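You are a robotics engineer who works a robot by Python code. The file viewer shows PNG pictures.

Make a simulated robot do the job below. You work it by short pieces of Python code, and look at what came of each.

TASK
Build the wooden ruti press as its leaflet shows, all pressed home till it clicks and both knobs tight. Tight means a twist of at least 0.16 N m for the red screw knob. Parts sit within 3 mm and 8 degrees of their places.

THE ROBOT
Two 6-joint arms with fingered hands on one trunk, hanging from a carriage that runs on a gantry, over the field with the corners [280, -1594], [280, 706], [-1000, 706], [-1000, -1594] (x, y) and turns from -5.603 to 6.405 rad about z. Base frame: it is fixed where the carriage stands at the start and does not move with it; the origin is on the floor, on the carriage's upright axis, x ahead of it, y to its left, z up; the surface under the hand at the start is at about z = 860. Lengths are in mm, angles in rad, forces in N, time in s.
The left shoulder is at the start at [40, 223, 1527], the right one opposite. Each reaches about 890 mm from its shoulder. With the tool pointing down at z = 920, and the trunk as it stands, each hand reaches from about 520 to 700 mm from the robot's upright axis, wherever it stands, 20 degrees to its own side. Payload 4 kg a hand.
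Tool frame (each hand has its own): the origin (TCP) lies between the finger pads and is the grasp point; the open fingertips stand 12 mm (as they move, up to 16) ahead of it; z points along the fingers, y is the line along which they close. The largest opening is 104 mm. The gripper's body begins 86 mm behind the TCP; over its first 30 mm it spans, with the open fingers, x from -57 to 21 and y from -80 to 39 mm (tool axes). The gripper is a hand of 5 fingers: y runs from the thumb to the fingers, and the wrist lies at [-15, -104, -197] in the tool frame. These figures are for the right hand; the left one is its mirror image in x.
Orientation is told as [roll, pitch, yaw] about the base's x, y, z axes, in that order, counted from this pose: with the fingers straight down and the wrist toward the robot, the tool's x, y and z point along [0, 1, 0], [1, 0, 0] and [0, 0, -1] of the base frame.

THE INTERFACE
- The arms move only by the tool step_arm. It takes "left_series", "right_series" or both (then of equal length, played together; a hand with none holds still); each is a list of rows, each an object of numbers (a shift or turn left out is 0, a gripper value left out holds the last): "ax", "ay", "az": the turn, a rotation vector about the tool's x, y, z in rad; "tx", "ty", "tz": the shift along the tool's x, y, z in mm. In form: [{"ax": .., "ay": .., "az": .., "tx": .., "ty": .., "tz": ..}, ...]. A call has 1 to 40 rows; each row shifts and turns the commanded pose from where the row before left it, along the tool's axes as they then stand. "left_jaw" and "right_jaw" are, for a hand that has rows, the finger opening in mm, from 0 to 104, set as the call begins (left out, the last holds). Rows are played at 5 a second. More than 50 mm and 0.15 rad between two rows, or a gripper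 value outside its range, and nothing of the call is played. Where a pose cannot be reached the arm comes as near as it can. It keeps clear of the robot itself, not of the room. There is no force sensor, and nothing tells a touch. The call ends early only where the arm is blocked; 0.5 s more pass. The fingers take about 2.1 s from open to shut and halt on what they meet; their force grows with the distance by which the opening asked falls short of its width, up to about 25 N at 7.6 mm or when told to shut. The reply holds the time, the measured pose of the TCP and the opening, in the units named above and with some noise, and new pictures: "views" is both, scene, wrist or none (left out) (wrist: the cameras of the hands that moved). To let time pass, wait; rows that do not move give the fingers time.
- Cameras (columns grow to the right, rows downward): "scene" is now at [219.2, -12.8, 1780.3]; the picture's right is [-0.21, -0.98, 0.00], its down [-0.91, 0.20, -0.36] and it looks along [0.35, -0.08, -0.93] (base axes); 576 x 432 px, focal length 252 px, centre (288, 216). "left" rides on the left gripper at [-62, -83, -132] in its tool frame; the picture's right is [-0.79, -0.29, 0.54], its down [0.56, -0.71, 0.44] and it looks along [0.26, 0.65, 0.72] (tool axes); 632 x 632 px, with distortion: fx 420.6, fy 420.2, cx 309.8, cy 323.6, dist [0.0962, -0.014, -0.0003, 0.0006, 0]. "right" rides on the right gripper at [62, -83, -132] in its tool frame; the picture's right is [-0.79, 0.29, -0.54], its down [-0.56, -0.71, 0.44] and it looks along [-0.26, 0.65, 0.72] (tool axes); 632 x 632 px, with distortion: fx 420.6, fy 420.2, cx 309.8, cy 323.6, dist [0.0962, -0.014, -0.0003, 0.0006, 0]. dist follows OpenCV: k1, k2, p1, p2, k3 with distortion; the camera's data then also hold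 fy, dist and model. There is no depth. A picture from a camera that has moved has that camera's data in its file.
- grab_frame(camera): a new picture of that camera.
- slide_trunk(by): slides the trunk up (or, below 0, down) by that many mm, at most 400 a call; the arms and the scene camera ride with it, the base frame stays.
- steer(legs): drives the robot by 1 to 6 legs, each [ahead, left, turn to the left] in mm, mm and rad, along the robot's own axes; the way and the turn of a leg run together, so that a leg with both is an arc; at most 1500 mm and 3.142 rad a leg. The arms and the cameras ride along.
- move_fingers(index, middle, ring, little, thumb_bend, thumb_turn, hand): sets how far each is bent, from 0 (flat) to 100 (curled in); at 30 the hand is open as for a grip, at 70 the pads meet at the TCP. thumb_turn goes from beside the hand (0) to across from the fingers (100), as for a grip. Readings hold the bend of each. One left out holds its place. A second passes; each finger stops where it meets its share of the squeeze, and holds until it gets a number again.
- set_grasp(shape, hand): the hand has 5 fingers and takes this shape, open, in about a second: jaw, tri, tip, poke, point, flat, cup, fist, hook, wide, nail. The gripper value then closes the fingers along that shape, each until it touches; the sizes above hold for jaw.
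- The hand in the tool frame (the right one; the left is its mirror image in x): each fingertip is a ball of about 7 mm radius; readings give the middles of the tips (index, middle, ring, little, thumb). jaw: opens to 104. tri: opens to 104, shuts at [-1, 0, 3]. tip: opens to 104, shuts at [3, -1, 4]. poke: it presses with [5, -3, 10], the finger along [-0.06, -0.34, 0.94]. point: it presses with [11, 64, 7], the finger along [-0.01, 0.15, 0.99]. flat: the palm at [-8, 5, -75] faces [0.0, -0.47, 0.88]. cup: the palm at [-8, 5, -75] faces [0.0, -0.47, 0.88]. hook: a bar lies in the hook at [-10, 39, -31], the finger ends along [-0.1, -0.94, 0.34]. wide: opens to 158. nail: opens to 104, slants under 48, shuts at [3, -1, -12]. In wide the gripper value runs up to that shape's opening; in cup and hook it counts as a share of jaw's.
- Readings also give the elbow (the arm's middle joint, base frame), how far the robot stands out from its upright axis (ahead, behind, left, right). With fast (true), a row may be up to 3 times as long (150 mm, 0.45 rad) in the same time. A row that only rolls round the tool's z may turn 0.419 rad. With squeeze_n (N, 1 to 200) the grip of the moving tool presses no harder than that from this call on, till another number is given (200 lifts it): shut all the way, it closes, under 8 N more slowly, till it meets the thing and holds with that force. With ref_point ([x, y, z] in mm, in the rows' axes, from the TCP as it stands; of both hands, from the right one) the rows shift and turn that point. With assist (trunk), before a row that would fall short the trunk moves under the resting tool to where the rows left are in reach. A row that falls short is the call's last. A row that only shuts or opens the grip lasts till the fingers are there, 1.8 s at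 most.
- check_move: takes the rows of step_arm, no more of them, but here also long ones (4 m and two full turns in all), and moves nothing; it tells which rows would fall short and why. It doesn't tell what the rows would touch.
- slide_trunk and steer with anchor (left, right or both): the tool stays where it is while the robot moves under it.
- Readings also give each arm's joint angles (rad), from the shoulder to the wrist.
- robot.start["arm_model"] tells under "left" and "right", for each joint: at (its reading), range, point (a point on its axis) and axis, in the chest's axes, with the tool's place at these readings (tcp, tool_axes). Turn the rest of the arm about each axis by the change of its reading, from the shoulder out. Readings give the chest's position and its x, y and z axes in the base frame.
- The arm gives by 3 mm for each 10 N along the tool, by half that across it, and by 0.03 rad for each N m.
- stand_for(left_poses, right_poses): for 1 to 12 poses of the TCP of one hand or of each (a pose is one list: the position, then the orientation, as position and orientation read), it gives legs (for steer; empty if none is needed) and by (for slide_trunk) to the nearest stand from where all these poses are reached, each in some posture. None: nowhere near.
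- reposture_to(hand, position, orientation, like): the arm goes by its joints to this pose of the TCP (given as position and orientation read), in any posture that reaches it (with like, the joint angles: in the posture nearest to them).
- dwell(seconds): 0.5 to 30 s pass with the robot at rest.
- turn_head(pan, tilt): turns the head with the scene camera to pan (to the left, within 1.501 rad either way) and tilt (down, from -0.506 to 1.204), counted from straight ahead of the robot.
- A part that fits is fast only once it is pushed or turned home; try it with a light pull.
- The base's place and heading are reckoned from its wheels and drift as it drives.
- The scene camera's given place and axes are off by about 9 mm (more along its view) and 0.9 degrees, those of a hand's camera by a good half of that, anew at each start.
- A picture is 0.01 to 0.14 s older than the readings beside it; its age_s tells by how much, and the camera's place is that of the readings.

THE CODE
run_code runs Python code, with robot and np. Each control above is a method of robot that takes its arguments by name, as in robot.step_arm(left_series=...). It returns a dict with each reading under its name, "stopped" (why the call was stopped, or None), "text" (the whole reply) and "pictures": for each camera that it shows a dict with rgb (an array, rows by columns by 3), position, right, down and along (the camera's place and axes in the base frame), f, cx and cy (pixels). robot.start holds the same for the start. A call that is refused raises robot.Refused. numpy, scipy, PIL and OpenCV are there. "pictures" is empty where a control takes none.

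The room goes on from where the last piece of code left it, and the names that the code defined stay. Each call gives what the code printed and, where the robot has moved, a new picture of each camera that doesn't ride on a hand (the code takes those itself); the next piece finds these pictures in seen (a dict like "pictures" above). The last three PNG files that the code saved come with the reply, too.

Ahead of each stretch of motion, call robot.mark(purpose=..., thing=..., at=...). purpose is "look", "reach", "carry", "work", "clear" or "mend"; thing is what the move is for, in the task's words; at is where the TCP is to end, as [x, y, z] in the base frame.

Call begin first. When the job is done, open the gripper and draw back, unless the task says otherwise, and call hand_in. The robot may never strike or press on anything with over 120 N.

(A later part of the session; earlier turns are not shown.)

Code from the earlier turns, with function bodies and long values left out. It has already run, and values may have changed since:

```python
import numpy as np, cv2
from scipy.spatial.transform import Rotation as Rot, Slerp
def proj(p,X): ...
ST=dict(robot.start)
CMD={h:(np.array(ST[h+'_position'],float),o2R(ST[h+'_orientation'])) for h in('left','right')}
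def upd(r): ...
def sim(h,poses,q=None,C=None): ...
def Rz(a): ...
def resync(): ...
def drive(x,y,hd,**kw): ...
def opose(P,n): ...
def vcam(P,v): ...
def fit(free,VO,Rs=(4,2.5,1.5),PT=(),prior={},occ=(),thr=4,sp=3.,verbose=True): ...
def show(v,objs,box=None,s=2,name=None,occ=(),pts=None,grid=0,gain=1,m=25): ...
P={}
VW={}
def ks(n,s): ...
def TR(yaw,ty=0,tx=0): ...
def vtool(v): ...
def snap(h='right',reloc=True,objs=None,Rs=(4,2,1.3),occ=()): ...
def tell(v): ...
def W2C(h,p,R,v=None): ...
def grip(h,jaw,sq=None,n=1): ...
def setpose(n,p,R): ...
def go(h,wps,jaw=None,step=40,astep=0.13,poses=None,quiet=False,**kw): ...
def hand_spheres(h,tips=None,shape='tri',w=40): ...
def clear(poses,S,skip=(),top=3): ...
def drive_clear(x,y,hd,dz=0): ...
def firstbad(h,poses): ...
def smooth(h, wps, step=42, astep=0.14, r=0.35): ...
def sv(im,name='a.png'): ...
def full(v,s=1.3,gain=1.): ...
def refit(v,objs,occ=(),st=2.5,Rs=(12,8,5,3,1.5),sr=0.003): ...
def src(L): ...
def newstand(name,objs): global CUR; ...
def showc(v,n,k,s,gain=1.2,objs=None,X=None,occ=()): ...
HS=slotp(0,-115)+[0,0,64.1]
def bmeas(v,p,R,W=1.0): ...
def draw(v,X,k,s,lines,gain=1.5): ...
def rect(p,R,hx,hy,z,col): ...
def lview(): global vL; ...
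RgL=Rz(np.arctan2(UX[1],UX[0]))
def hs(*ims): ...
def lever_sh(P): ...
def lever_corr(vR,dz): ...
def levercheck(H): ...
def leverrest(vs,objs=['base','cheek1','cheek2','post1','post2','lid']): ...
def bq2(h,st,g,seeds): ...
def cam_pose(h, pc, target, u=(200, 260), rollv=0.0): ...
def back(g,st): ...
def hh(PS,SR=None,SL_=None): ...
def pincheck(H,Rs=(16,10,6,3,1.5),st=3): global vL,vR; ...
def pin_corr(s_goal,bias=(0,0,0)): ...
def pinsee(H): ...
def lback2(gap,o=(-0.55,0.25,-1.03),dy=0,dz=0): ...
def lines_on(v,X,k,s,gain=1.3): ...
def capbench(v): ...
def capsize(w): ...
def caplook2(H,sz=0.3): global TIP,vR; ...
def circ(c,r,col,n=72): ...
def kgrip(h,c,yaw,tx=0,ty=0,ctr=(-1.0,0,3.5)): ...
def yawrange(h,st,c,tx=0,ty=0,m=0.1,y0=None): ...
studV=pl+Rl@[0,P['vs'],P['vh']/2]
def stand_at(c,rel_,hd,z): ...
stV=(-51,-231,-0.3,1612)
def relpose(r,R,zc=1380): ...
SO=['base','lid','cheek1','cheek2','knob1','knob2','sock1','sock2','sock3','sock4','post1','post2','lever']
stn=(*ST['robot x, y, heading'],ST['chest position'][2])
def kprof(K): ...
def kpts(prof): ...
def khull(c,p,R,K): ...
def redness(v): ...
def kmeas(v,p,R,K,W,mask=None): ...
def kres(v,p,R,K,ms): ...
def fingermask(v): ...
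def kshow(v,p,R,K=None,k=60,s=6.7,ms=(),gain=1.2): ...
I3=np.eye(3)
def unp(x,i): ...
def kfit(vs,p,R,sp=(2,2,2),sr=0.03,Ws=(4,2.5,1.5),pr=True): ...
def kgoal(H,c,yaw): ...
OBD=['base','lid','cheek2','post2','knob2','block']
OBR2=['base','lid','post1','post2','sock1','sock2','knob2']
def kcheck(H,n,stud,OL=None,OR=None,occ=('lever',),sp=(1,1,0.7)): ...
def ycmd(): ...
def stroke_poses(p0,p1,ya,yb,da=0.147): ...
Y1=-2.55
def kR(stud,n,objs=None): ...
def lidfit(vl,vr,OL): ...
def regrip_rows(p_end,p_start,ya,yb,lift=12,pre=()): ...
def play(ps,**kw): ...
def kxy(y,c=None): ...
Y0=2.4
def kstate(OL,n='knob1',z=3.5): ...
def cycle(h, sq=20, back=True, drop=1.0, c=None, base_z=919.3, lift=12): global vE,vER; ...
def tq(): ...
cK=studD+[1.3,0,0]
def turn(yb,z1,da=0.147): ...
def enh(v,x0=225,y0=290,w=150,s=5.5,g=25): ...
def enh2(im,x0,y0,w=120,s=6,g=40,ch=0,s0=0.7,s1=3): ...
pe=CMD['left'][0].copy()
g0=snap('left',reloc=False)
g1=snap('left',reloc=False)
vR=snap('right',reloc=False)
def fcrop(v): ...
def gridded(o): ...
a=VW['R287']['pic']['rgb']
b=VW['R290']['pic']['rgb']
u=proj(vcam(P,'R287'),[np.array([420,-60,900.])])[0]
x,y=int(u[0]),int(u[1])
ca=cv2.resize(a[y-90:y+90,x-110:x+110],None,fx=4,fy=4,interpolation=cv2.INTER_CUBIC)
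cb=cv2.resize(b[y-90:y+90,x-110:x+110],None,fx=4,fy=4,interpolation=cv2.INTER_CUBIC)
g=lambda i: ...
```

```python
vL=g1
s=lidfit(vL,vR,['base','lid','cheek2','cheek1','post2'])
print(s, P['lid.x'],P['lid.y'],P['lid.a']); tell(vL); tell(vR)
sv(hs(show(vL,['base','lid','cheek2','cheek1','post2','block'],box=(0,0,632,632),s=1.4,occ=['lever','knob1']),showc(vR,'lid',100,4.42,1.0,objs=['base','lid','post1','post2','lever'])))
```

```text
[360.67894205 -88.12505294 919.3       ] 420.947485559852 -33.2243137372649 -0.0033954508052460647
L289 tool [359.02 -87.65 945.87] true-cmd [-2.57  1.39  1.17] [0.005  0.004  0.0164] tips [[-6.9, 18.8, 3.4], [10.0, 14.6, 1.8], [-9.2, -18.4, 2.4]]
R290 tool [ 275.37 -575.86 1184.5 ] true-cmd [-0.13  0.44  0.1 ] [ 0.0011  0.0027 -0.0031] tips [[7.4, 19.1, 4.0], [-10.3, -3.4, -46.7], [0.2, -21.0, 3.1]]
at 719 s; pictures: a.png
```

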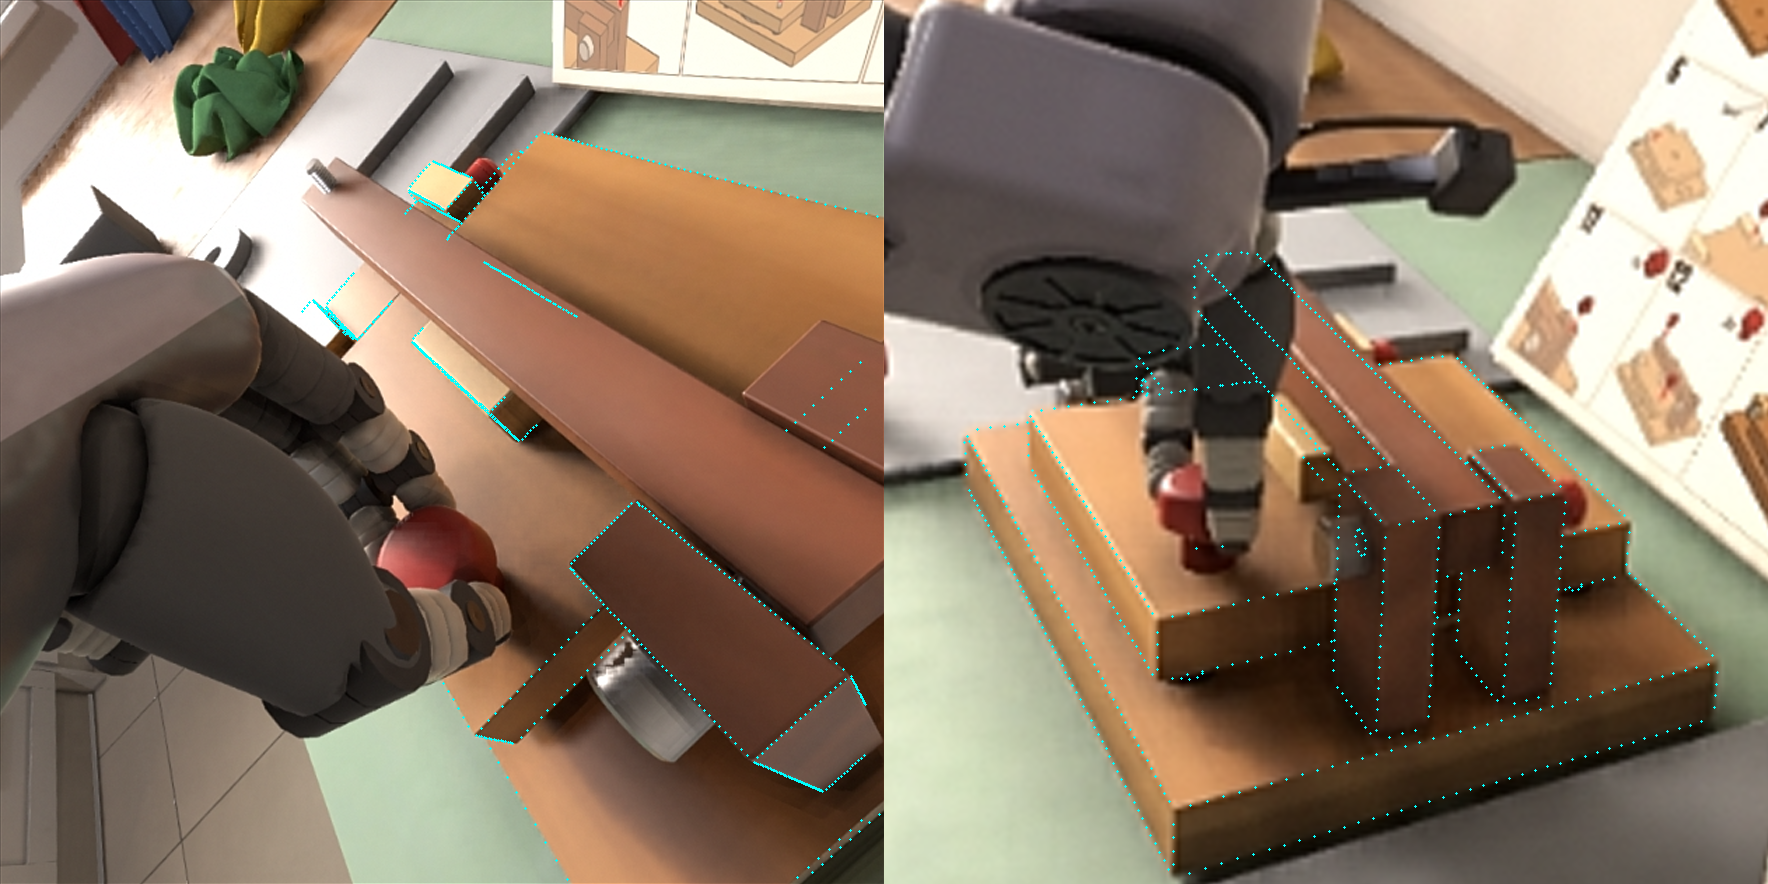

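```python
robot.mark(purpose='clear',thing='red knob for the lid',at=[361,-89,1030])
grip('left',40,None,n=2); tq()
vL=snap('left',reloc=False); vR=snap('right',reloc=False)
d,s=kstate(['base','lid','cheek2','cheek1','post2'],z=-0.2); tell(vL); print(P['lid.x'],P['lid.y'],P['lid.a'])
```

```text
grip None 39.8 [[-8.3, 27.6, 3.8], [9.4, 27.4, 3.8], [-0.1, -28.0, 3.4]] t 720.6
yaw 1.3 lag [0.0005 0.0019 0.004 ] d [-0.6 -0.3  0.2] tips [[-8.3, 27.6, 3.8], [9.4, 27.4, 3.8], [-0.1, -28.0, 3.4]] w 39.8
L291 tool [360.02 -87.09 945.89] true-cmd [-1.57  1.96  1.19] [-0.0001 -0.0001  0.0048] tips [[-8.3, 27.6, 3.8], [9.4, 27.4, 3.8], [-0.1, -28.0, 3.4]]
R292 tool [ 274.15 -576.6  1184.85] true-cmd [-1.35 -0.3   0.45] [ 0.0012  0.0015 -0.0009] tips [[7.4, 19.1, 4.0], [-10.3, -3.4, -46.7], [0.2, -21.0, 3.1]]
stud [362.26 -89.25 919.3 ] lid a 0.007 knob-stud [-0.03  0.44 -1.07] tool [361.51 -87.87 946.14] in hand [-0.91 -0.77 27.91] [0.84, 0.31]
L291 tool [361.51 -87.87 946.14] true-cmd [-0.09  1.17  1.44] [ 0.0015 -0.0019  0.0028] tips [[-8.3, 27.6, 3.8], [9.4, 27.4, 3.8], [-0.1, -28.0, 3.4]]
421.95128535621154 -33.72867077024936 0.007002875784523204
at 721 s; pictures: scene, a.png
```

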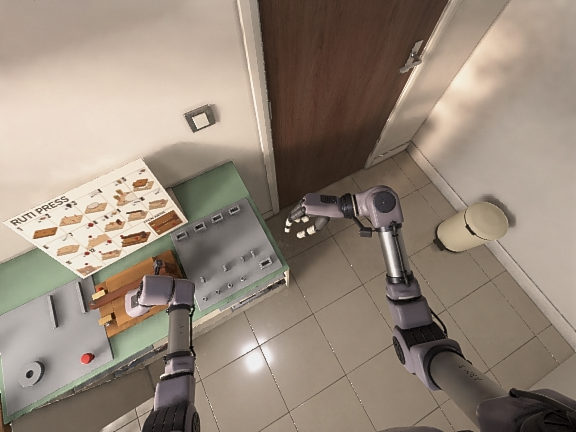

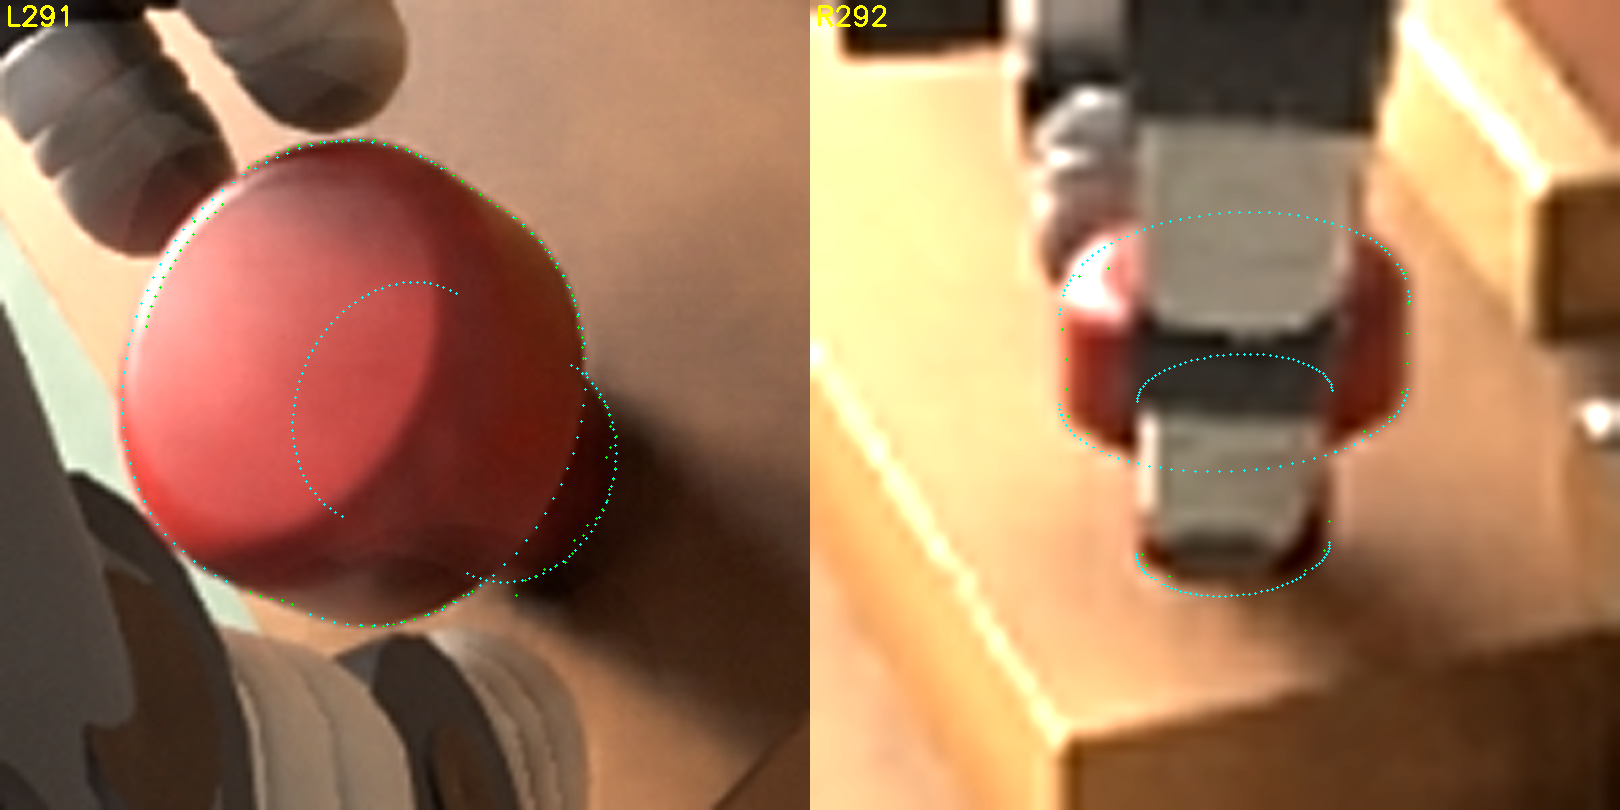

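```python
for k_ in range(2):
    s=lidfit(vL,vR,['base','lid','cheek2','cheek1','post2']); print(s,P['lid.x'],P['lid.y'],P['lid.a']); tell(vL); tell(vR)
a=VW['R287']['pic']['rgb']; b=VW['R292']['pic']['rgb']
ca=cv2.resize(a[y-90:y+90,x-110:x+110],None,fx=4,fy=4,interpolation=cv2.INTER_CUBIC); cb=cv2.resize(b[y-90:y+90,x-110:x+110],None,fx=4,fy=4,interpolation=cv2.INTER_CUBIC)
sv(hs(cv2.resize(show(vL,['base','lid','cheek2','cheek1','post2','block'],box=(0,0,632,632),s=1.4,occ=['lever','knob1']),(720,720),interpolation=cv2.INTER_AREA),np.dstack([g(ca),g(cb),g(cb)])))
print(P['base.x'],P['base.y'],P['base.a'],[ (k,round(P[k],2)) for k in P if k.startswith('cheek') and k[-2:] in('.x','.y','.a')])
```

```text
[362.25784599 -89.24765782 919.3       ] 421.95661200302965 -33.72787901645152 0.006924595707571714
L291 tool [361.51 -87.87 946.15] true-cmd [-0.08  1.17  1.45] [ 0.0015 -0.0018  0.0028] tips [[-8.3, 27.6, 3.8], [9.4, 27.4, 3.8], [-0.1, -28.0, 3.4]]
R292 tool [ 275.4  -576.44 1184.79] true-cmd [-0.1  -0.14  0.39] [ 0.0012  0.0012 -0.0037] tips [[7.4, 19.1, 4.0], [-10.3, -3.4, -46.7], [0.2, -21.0, 3.1]]
[362.26033338 -89.2584275  919.3       ] 421.95157752521663 -33.73056175407828 0.0070600666870303036
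L291 tool [361.51 -87.87 946.14] true-cmd [-0.09  1.17  1.44] [ 0.0015 -0.0019  0.0028] tips [[-8.3, 27.6, 3.8], [9.4, 27.4, 3.8], [-0.1, -28.0, 3.4]]
R292 tool [ 275.42 -576.46 1184.79] true-cmd [-0.08 -0.16  0.39] [ 0.0013  0.0012 -0.0037] tips [[7.4, 19.1, 4.0], [-10.3, -3.4, -46.7], [0.2, -21.0, 3.1]]
420.1910838828834 -33.65791639900899 -0.0020234087962076267 [('cheek1.x', 465.42), ('cheek1.y', 81.25), ('cheek1.a', 3.14), ('cheek2.x', 375.42), ('cheek2.y', 81.43), ('cheek2.a', -0.0)]
at 721 s; pictures: a.png
```

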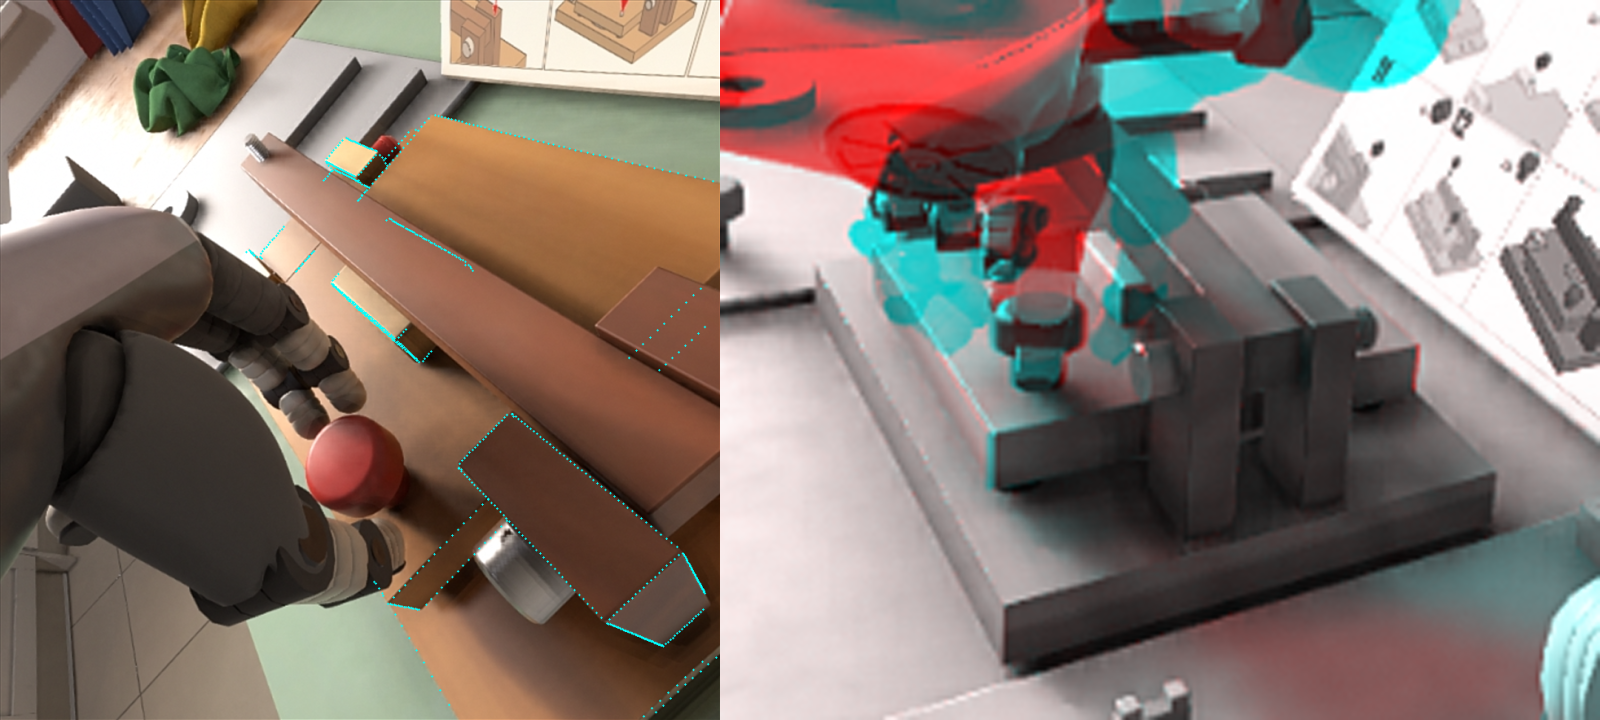

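```python
robot.mark(purpose='mend',thing='lid',at=[360,-88,946])
grip('left',0,10)
p_,R_=CMD['left']; go('left',None,poses=[(p_+[-1.2,0,0],R_),(p_+[-2.4,0,0],R_)],quiet=True); tq()
vL=snap('left',reloc=False); vR=snap('right',reloc=False)
for k_ in range(2): s=lidfit(vL,vR,['base','lid','cheek2','cheek1','post2'])
print(s,P['lid.x'],P['lid.y'],P['lid.a']); tell(vL)
```

```text
grip None 23.7 [[-7.3, 18.5, 4.5], [10.4, 16.0, 5.1], [-0.4, -23.0, 3.2]] t 721.7
yaw 1.3 lag [0.0003 0.001  0.004 ] d [-1.4 -0.1  2.4] tips [[-7.0, 17.7, 4.3], [10.2, 16.6, 4.2], [-0.8, -22.1, 3.2]] w 23.1
L293 tool [357.43 -86.2  947.47] true-cmd [-1.76  2.85  2.77] [ 0.0018 -0.0001  0.0036] tips [[-7.0, 17.7, 4.3], [10.2, 16.6, 4.2], [-0.8, -22.1, 3.2]]
R294 tool [ 274.47 -576.6  1184.87] true-cmd [-1.03 -0.3   0.47] [ 0.0012  0.0012 -0.001 ] tips [[7.4, 19.1, 4.0], [-10.3, -3.4, -46.7], [0.2, -21.0, 3.1]]
[359.66970606 -88.84617138 919.3       ] 420.23127785057824 -34.26884528325674 -0.008748625226372202
L293 tool [358.85 -87.14 946.01] true-cmd [-0.34  1.9   1.31] [ 0.0016 -0.0029  0.0021] tips [[-7.0, 17.7, 4.3], [10.2, 16.6, 4.2], [-0.8, -22.1, 3.2]]
at 723 s; pictures: scene
```

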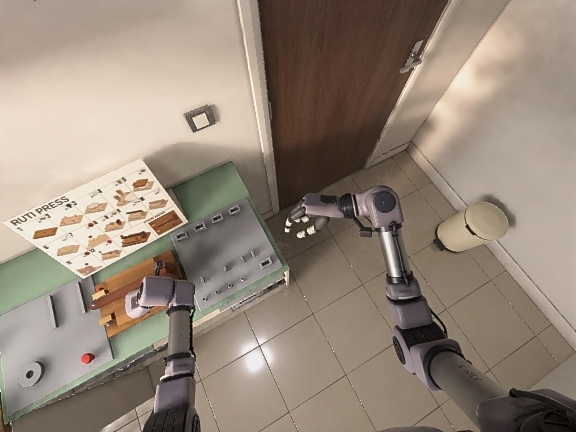

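```python
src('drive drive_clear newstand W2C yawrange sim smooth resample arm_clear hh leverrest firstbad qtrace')
print(stV,stn,studV,opose(P,'knob2'),opose(P,'lever')[0],CMD['right'])
```

```text
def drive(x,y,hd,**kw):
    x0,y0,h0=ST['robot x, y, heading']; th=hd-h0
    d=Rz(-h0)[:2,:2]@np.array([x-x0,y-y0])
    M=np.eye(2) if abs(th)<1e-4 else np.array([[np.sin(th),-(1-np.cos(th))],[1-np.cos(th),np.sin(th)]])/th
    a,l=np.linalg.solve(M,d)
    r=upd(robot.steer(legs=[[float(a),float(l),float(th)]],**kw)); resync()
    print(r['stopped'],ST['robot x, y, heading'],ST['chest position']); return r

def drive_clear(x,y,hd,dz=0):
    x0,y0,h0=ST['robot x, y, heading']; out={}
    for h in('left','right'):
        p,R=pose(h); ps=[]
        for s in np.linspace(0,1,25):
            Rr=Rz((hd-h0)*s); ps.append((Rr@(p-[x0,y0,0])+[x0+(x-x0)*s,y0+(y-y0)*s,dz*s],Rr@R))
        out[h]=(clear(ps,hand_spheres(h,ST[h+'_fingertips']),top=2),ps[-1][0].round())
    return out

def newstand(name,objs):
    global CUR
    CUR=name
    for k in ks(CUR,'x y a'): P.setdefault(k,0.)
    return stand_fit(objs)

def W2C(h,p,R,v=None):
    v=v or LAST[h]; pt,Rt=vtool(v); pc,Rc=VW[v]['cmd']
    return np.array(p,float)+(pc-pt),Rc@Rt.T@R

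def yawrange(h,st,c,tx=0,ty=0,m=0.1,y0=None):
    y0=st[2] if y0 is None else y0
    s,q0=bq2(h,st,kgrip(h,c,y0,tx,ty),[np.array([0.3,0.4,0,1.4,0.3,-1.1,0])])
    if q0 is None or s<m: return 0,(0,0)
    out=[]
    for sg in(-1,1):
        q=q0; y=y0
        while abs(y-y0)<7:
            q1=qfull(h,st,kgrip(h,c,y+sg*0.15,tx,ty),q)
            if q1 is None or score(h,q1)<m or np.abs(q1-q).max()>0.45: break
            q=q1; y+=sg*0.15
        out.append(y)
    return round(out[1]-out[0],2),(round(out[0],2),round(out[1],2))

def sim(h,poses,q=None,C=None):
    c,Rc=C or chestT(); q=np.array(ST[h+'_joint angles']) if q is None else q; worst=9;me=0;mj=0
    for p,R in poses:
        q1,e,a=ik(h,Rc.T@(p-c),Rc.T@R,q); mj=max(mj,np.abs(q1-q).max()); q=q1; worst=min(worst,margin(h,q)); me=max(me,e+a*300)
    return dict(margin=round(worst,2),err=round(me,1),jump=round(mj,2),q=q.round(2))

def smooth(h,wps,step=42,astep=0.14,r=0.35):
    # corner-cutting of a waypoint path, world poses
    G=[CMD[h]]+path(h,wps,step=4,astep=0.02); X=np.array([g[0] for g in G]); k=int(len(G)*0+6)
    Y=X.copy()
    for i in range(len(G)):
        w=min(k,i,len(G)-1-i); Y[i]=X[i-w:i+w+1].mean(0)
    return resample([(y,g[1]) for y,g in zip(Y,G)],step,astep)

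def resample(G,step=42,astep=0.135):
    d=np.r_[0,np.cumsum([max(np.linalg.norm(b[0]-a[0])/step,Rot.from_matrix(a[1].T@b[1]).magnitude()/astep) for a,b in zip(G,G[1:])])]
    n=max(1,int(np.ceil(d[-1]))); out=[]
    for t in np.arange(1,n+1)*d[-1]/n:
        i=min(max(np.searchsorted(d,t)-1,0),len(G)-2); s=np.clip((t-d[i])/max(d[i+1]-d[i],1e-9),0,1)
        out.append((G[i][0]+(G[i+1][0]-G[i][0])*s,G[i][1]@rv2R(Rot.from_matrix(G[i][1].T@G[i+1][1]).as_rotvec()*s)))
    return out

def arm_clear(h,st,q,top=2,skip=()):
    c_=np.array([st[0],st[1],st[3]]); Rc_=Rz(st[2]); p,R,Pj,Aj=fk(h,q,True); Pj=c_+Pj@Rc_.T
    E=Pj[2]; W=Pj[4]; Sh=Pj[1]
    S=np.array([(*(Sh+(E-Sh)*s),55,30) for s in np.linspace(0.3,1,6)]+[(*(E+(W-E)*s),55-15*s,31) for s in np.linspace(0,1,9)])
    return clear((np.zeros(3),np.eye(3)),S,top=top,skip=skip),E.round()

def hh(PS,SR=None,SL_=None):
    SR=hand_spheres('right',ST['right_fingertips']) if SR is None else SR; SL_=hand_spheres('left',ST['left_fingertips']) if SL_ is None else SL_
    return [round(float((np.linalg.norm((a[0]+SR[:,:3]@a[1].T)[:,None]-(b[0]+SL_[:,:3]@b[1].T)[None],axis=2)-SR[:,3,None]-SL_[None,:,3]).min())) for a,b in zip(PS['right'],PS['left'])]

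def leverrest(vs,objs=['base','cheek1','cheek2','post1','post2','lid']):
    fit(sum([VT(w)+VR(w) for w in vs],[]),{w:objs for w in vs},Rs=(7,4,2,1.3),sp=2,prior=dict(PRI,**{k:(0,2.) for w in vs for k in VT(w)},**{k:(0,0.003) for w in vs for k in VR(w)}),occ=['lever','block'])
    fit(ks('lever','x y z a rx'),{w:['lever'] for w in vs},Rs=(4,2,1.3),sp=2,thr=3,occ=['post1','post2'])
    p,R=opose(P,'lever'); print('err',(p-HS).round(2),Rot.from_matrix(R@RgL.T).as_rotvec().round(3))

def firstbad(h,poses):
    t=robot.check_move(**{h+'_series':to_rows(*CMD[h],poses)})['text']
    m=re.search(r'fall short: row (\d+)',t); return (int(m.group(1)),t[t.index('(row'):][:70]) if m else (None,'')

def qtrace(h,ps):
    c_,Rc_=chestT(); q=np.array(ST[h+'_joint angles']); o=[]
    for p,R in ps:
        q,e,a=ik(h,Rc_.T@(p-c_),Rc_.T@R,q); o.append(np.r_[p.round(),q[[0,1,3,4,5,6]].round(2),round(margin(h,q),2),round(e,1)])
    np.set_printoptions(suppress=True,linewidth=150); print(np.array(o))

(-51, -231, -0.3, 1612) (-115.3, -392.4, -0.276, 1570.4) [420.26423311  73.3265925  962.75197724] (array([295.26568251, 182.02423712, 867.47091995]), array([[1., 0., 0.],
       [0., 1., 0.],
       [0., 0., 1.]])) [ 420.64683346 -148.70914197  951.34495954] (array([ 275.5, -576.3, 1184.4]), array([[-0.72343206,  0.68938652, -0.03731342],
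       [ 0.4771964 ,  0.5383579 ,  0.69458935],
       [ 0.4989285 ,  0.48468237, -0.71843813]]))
at 723 s; pictures: none, as the robot has not moved
```

```python
setpose('knob1',s+[0,0,-0.3],I3)
robot.mark(purpose='clear',thing='red knob for the lid',at=[359,-88,1020])
p_,R_=CMD['left']
go('left',None,poses=[(p_,R_)]*2+[(p_+[0,0,z],R_) for z in(8,28,55,75)],jaw=44)
print(drive_clear(*stV[:3],dz=42), clear(CMD['left'],hand_spheres('left',ST['left_fingertips'])))
kp=opose(P,'knob2')[0]
print(yawrange('left',stV,kp+[0,0,23.8],y0=1.5),yawrange('left',stV,studV+[0,0,26]))
```

```text
left pos [ 357.2  -90.4 1020.6] ori [0.001 0.002 1.306] d [-2.  -1.4  0.9] da [-0.002  0.001  0.006] w 43.1 t 725.3 chest [-112.8, -393.1, 1570.4]
{'left': ([(57.1, 'post2', 14, 0), (57.2, 'lever', 10, 1)], array([ 429.,   59., 1063.])), 'right': ([(292.5, 'env8', 14, 4), (356.7, 'post2', 10, 24)], array([ 335., -425., 1227.]))} [(55.4, 'post2', 14, 0), (55.5, 'lever', 10, 0), (58.8, 'knob1', 11, 0)]
(2.25, (0.6, 2.85)) (5.55, (-2.85, 2.7))
at 725 s; pictures: scene
```

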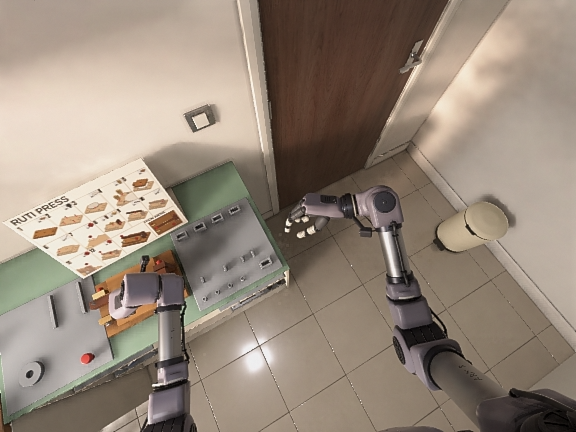

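```python
robot.mark(purpose='reach',thing='red knob for the lever',at=[295,182,894])
upd(robot.slide_trunk(by=42)); resync()
drive(*stV[:3])
print(newstand('st18',SO))
stn=(*ST['robot x, y, heading'],ST['chest position'][2]); print(stn)
vL=snap('left',reloc=False); vR=snap('right',reloc=False)
OBL=['base','lid','cheek1','cheek2','knob2']
refit(vL,OBL,occ=['lever'],st=4); refit(vR,OBR2,occ=['lever','knob1','block'],st=4)
sv(hs(show(vL,OBL+['lever'],box=(0,0,632,632),s=1.4),showc(vR,'lid',130,3.4,1.0,objs=['base','lid','post1','post2','lever','knob2','knob1'])))
```

```text
None [-49.4, -231.8, -0.3] [-48.5, -231.5, 1611.5]
edges {'S295': (342, 0.32)} pts 
st18.x=-1.14(0.33)  st18.y=-0.10(0.35)  st18.a=0.0004(0.0020)
S295
(-49.4, -231.8, -0.3, 1611.5)
L296 tool [ 428.82   62.75 1063.67] true-cmd [0.52 2.25 0.47] [-0.0013 -0.0008 -0.0019] tips [[-8.4, 28.9, 3.9], [9.9, 28.3, 4.5], [0.1, -30.8, 3.0]]
R297 tool [ 335.8  -424.12 1227.26] true-cmd [ 0.6  -1.02  1.46] [ 0.0006 -0.0015 -0.0019] tips [[7.4, 19.1, 4.0], [-10.3, -3.4, -46.7], [0.2, -21.0, 3.1]]
edges {'L296': (469, 0.3)} pts 
L296.t0=1.00(0.53)  L296.t1=0.60(0.52)  L296.t2=-0.58(0.31)  L296.r0=-0.0027(0.0019)  L296.r1=-0.0005(0.0017)  L296.r2=0.0005(0.0010)
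L296 tool [ 429.83   62.98 1062.81] true-cmd [ 1.53  2.48 -0.39] [-0.004  -0.0013 -0.0014] tips [[-8.4, 28.9, 3.9], [9.9, 28.3, 4.5], [0.1, -30.8, 3.0]]
edges {'R297': (1117, 0.29)} pts 
R297.t0=1.98(0.51)  R297.t1=0.72(0.39)  R297.t2=-3.70(0.53)  R297.r0=0.0033(0.0009)  R297.r1=0.0042(0.0009)  R297.r2=-0.0007(0.0005)
R297 tool [ 337.5  -423.19 1223.48] true-cmd [ 2.3  -0.09 -2.32] [ 0.0039  0.0027 -0.0026] tips [[7.4, 19.1, 4.0], [-10.3, -3.4, -46.7], [0.2, -21.0, 3.1]]
at 728 s; pictures: scene, a.png
```

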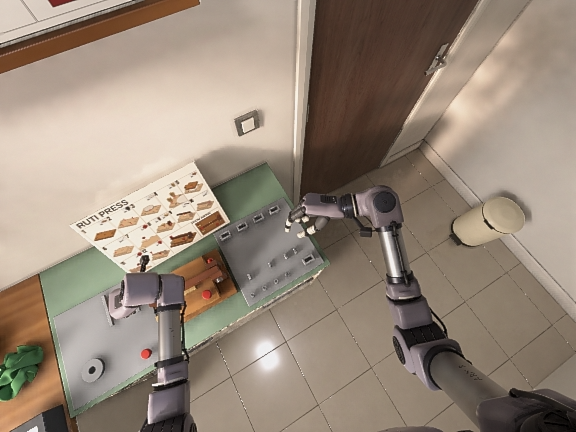

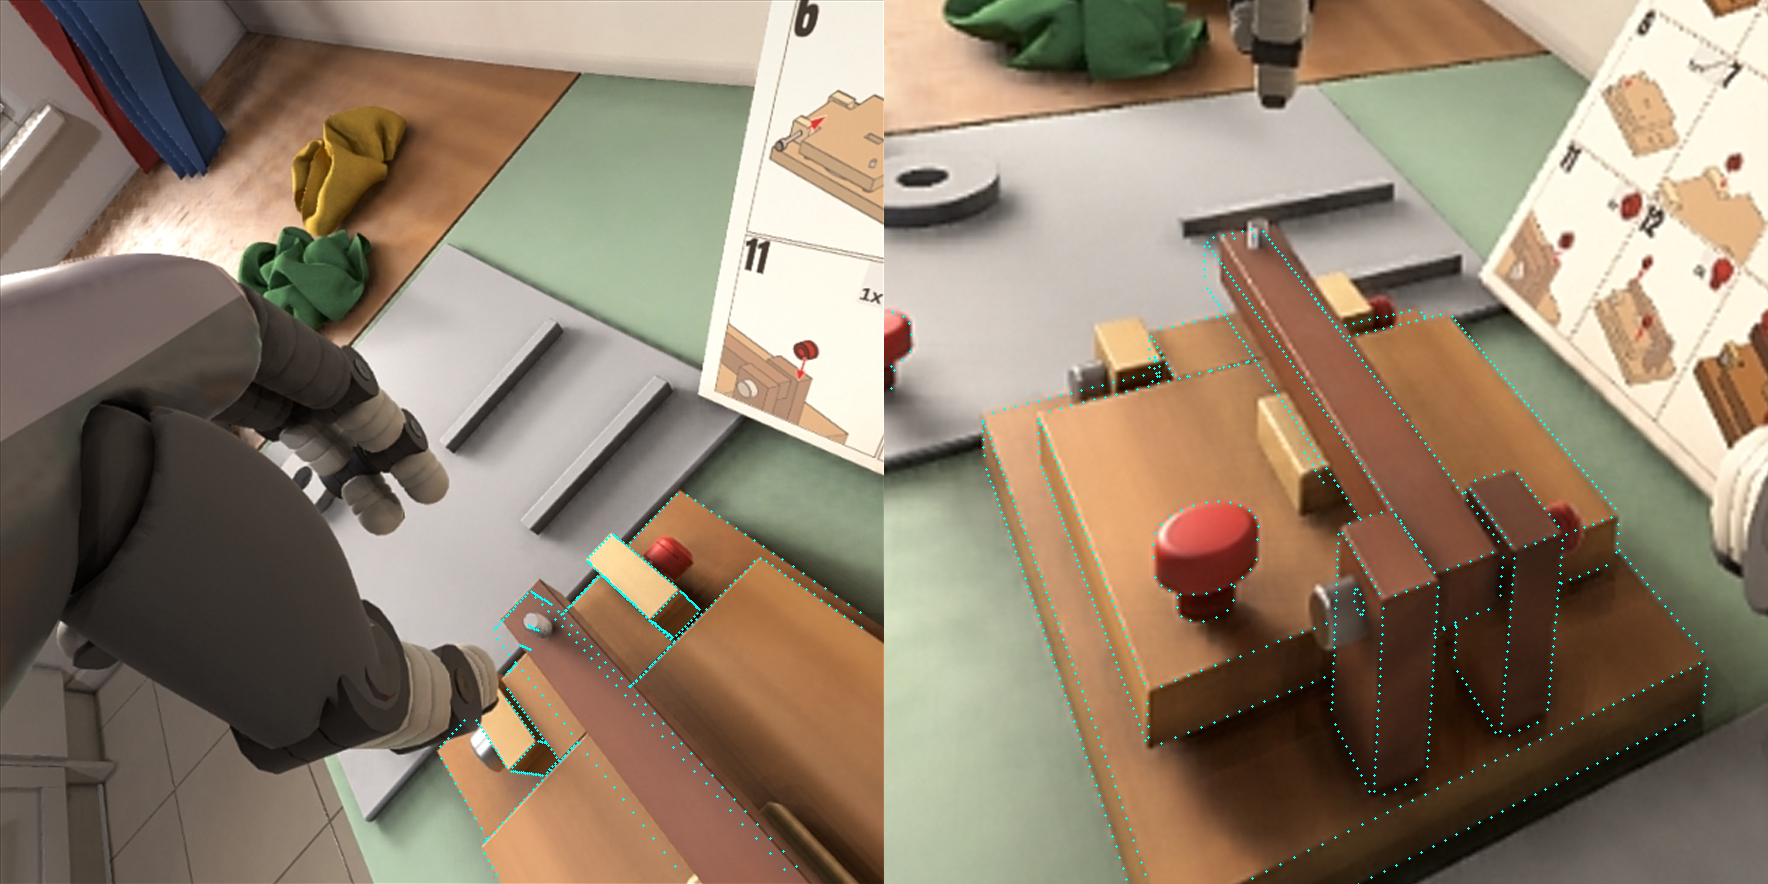

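```python
print([(k,round(P[k],3)) for k in P if k.startswith('lever.')]); 
studL=RgL.T@(studV-HS); print(studL, Rot.from_matrix(RgL).as_euler('xyz'))
p0_,R0_=opose(P,'lever'); print(p0_+R0_@studL)
setpose('lever',p0_,Rz(-0.028)@R0_)
fit(ks('lever','x y z a rx'),{w:['lever'] for w in (vL,vR)},Rs=(7,4,2,1.3),sp=2,thr=3,occ=['post1','post2'])
leverrest([vL,vR]); p1_,R1_=opose(P,'lever'); sV=p1_+R1_@studL; print('stud',sV)
L_=[(sV+[4*np.cos(t),4*np.sin(t),z],sV+[4*np.cos(t),4*np.sin(t),z+1e-3],(255,255,0)) for t in np.linspace(0,6.28,24) for z in(0,12)]
sv(hs(draw(vL,sV+[0,0,8],30,13.5,L_,1.3),draw(vR,sV+[0,0,8],20,20,L_,1.5)),'b.png')
sv(hs(show(vL,['lever'],box=(300,332,600,632),s=2.9),showc(vR,'lever',100,4.35,1.0,X=np.array([420,-40,950.]))))
s=lidfit(vL,vR,['base','lid','cheek2','cheek1']); print(s,P['lid.x'],P['lid.y'],P['lid.a'])
```

```text
[('lever.x', 420.647), ('lever.y', -148.709), ('lever.z', 951.345), ('lever.a', 0.002), ('lever.rx', -0.001), ('lever.ry', 0.0)]
[ -0.14332417 221.9844379   11.34426121] [ 0.          0.         -0.00202341]
[420.12097624  73.28707796 962.4447471 ]
edges {'L296': (136, 0.19), 'R297': (189, 0.2)} pts 
lever.x=419.00(0.19)  lever.y=-147.95(0.17)  lever.z=950.76(0.36)  lever.a=-0.0323(0.0010)  lever.rx=0.0018(0.0021)
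edges {'L296': (477, 0.3), 'R297': (904, 0.18)} pts 
L296.t0=0.94(0.51)  L296.t1=0.78(0.50)  L296.t2=-0.52(0.31)  L296.r0=-0.0034(0.0018)  L296.r1=-0.0007(0.0016)  L296.r2=0.0006(0.0010)  R297.t0=-0.26(0.53)  R297.t1=0.16(0.40)  R297.t2=-0.75(0.61)  R297.r0=0.0002(0.0010)  R297.r1=0.0016(0.0010)  R297.r2=-0.0022(0.0006)
edges {'L296': (137, 0.17), 'R297': (189, 0.24)} pts 
lever.x=419.08(0.19)  lever.y=-148.24(0.17)  lever.z=951.42(0.34)  lever.a=-0.0323(0.0010)  lever.rx=0.0012(0.0020)
err [-0.87  0.42  0.02] [ 0.001  0.    -0.03 ]
stud [426.10102482  73.62411597 963.02717404]
[359.38680759 -89.09961535 919.3       ] 420.0820579568144 -34.670991583602486 -0.011201307912839091
at 728 s; pictures: b.png, a.png
```

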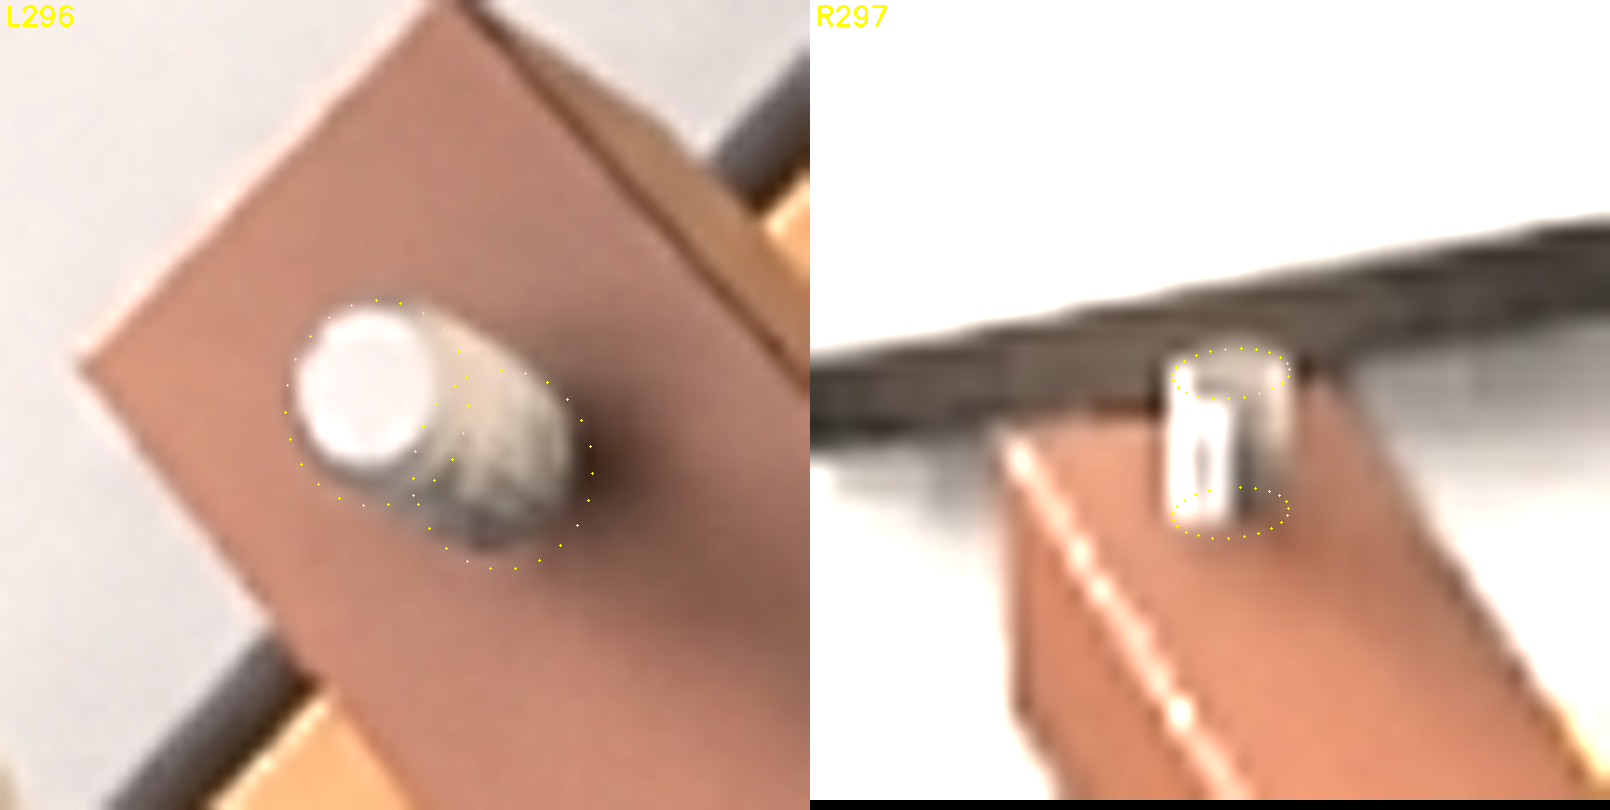

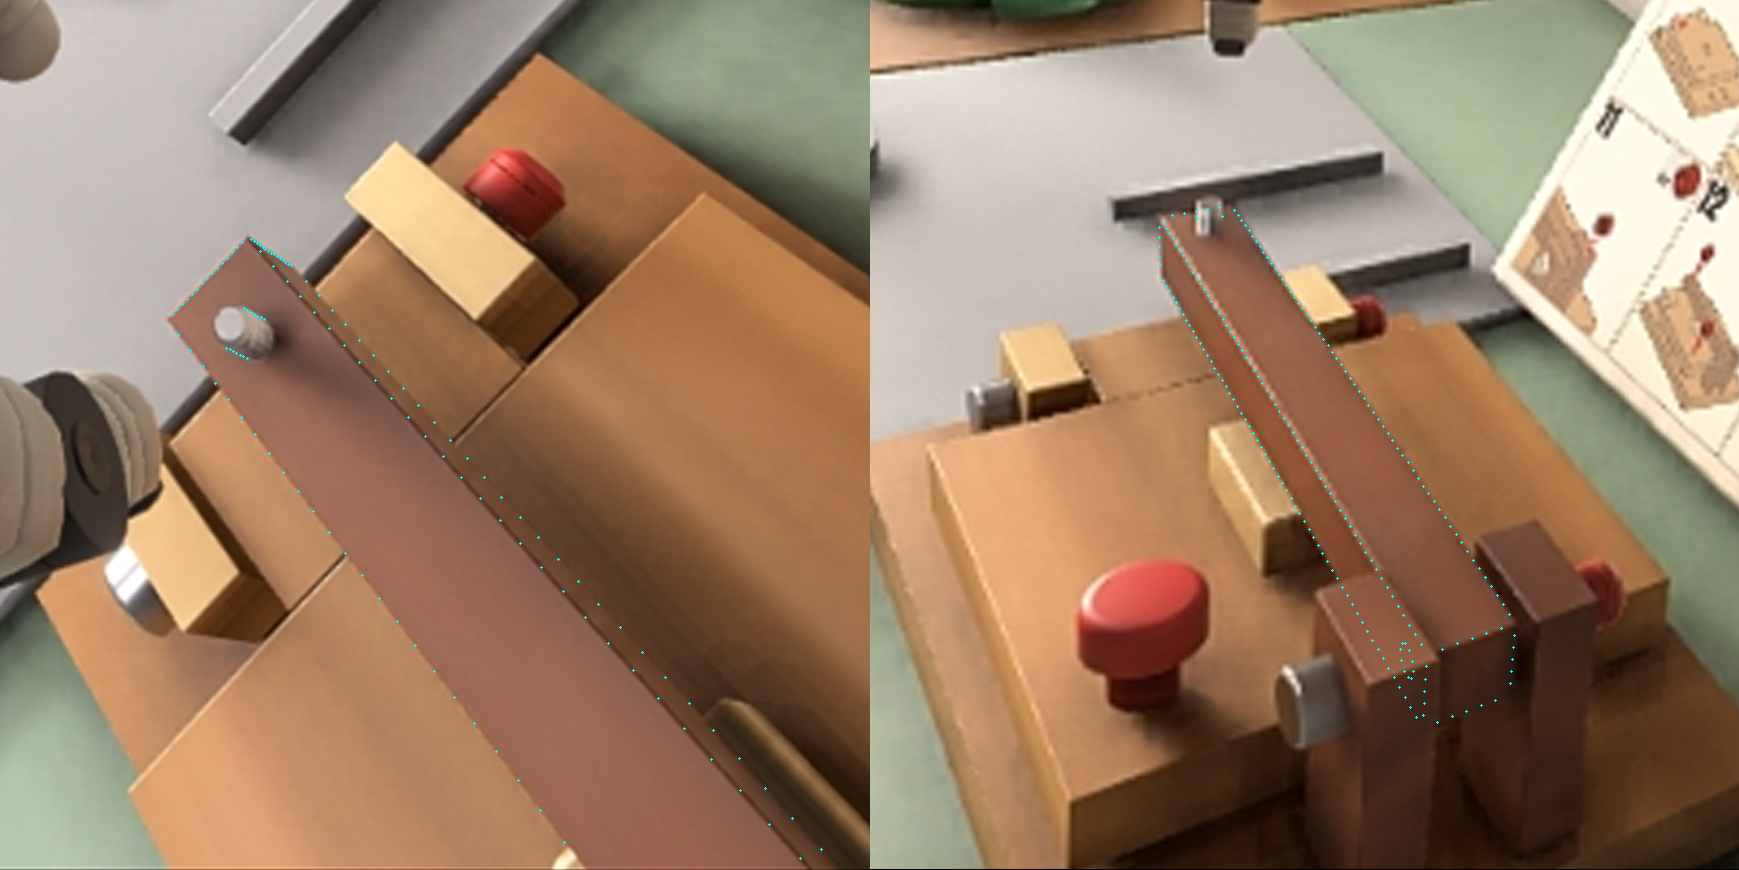

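```python
studV2=sV+[0,0.3,0]
kp=opose(P,'knob2')[0]; G=kgrip('left',kp+[0,0,23.8],2.1)
Gc=W2C('left',*G,v=vL); print(G[0],Gc[0])
Gc=(G[0]+[0,-1.5,0],G[1])
ps=smooth('left',[(Gc[0]+[25,-20,110],TR(1.95)),(Gc[0]+[0,0,60],Gc[1]),(Gc[0]+[0,0,32],Gc[1])])
S=hand_spheres('left',ST['left_fingertips'])
print(len(ps),clear(ps,S),clear(Gc,S),sim('left',ps+[Gc]),firstbad('left',ps+[Gc]))
if clear(ps,S)[0][0]>6 and firstbad('left',ps+[Gc])[0] is None:
    go('left',None,poses=ps)
    vL=snap('left',reloc=False); vR=snap('right',reloc=False)
    refit(vR,['base','lid','post1','post2','cheek1','cheek2'],occ=['lever','knob1','block'],st=2)
    sv(hs(full(vL,1.4),showc(vR,'knob2',60,7.37,1.0)))
```

```text
[296.12889188 182.52908322 894.77091995] [294.65056611 180.77914554 895.15569499]
7 [(19.2, 'knob2', 11, 6), (47.1, 'env3', 11, 6), (52.2, 'base', 14, 6)] [(5.7, 'knob2', 11, 0), (15.1, 'env3', 11, 0), (36.0, 'base', 14, 0)] {'margin': np.float64(0.31), 'err': np.float64(0.0), 'jump': np.float64(0.2), 'q': array([-0.09,  0.25,  0.  ,  0.99, -0.19, -1.38,  2.44])} (None, '')
left pos [296.4 184.4 927.1] ori [ 0.001 -0.002  2.099] d [0.3 3.4 0.3] da [ 0.001  0.002 -0.001] w 43.1 t 730.1 chest [-48.3, -231.0, 1611.5]
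L298 tool [295.85 182.99 928.39] true-cmd [-0.27  1.96  1.62] [ 0.0023 -0.     -0.0016] tips [[-8.4, 28.9, 3.9], [9.9, 28.3, 4.5], [0.1, -30.8, 3.0]]
R299 tool [ 334.25 -423.68 1226.3 ] true-cmd [-0.95 -0.58  0.5 ] [-0.0008 -0.0005 -0.0022] tips [[7.4, 19.1, 4.0], [-10.3, -3.4, -46.7], [0.2, -21.0, 3.1]]
edges {'R299': (881, 0.17)} pts 
R299.t0=0.85(0.53)  R299.t1=0.37(0.39)  R299.t2=0.08(0.60)  R299.r0=0.0013(0.0010)  R299.r1=-0.0003(0.0010)  R299.r2=-0.0018(0.0006)
R299 tool [ 335.32 -423.38 1226.54] true-cmd [ 0.12 -0.28  0.74] [ 0.0004 -0.0008 -0.0041] tips [[7.4, 19.1, 4.0], [-10.3, -3.4, -46.7], [0.2, -21.0, 3.1]]
at 730 s; pictures: scene, a.png
```

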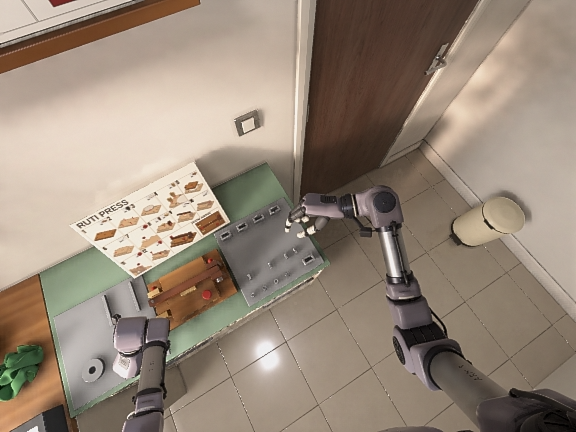

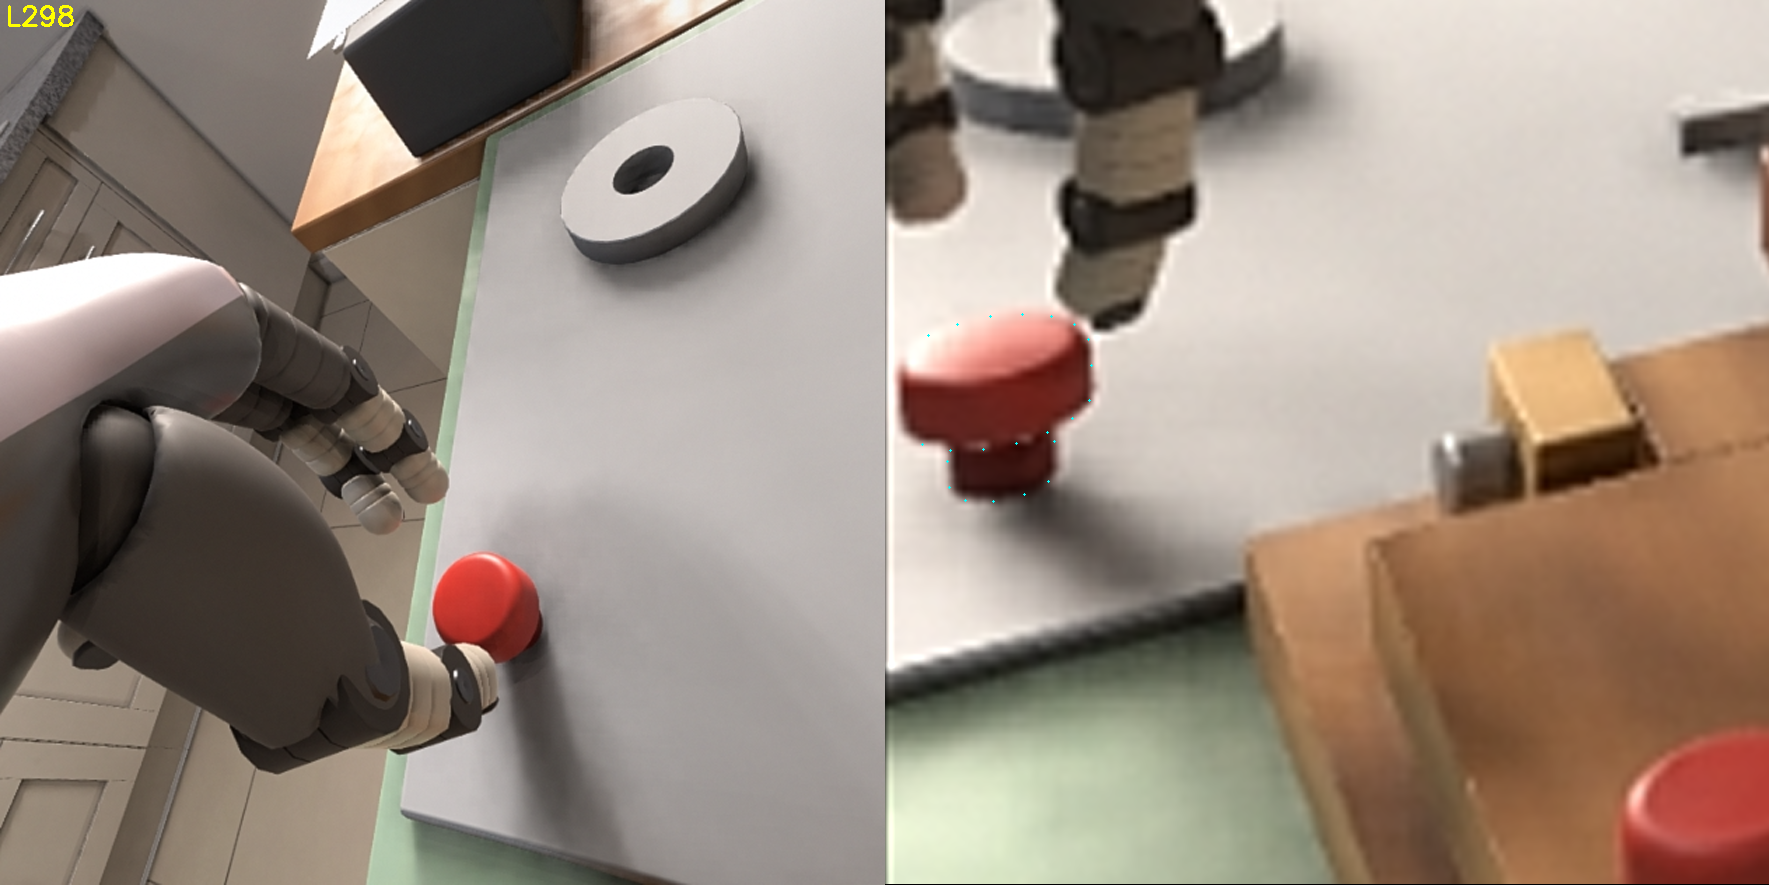

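```python
p,R,MS=kfit([vL],kp.copy(),I3.copy(),sp=(3,3,1.0),sr=0.002,Ws=(8,4,2.5,1.5)); pt,Rt=vtool(vL)
print('in hand',(Rt.T@(p-pt)).round(2)); sv(kshow(vL,p,R,k=60,s=6.7,ms=MS[0]))
G=kgrip('left',p+[0,0,23.8],2.1); Gc=W2C('left',*G,v=vL); Gc=(Gc[0],G[1]); print(Gc[0],CMD['left'][0])
```

```text
kfit [294.42 181.37 867.87] axis [0. 0. 1.] sd [0.193 0.108 0.315 0.002 0.002] [(96, 0.34)]
in hand [ 2.13 -0.8  60.51]
[295.55983953 179.91113617 893.55490478] [296.12889188 181.02908322 926.77091995]
at 730 s; pictures: a.png
```

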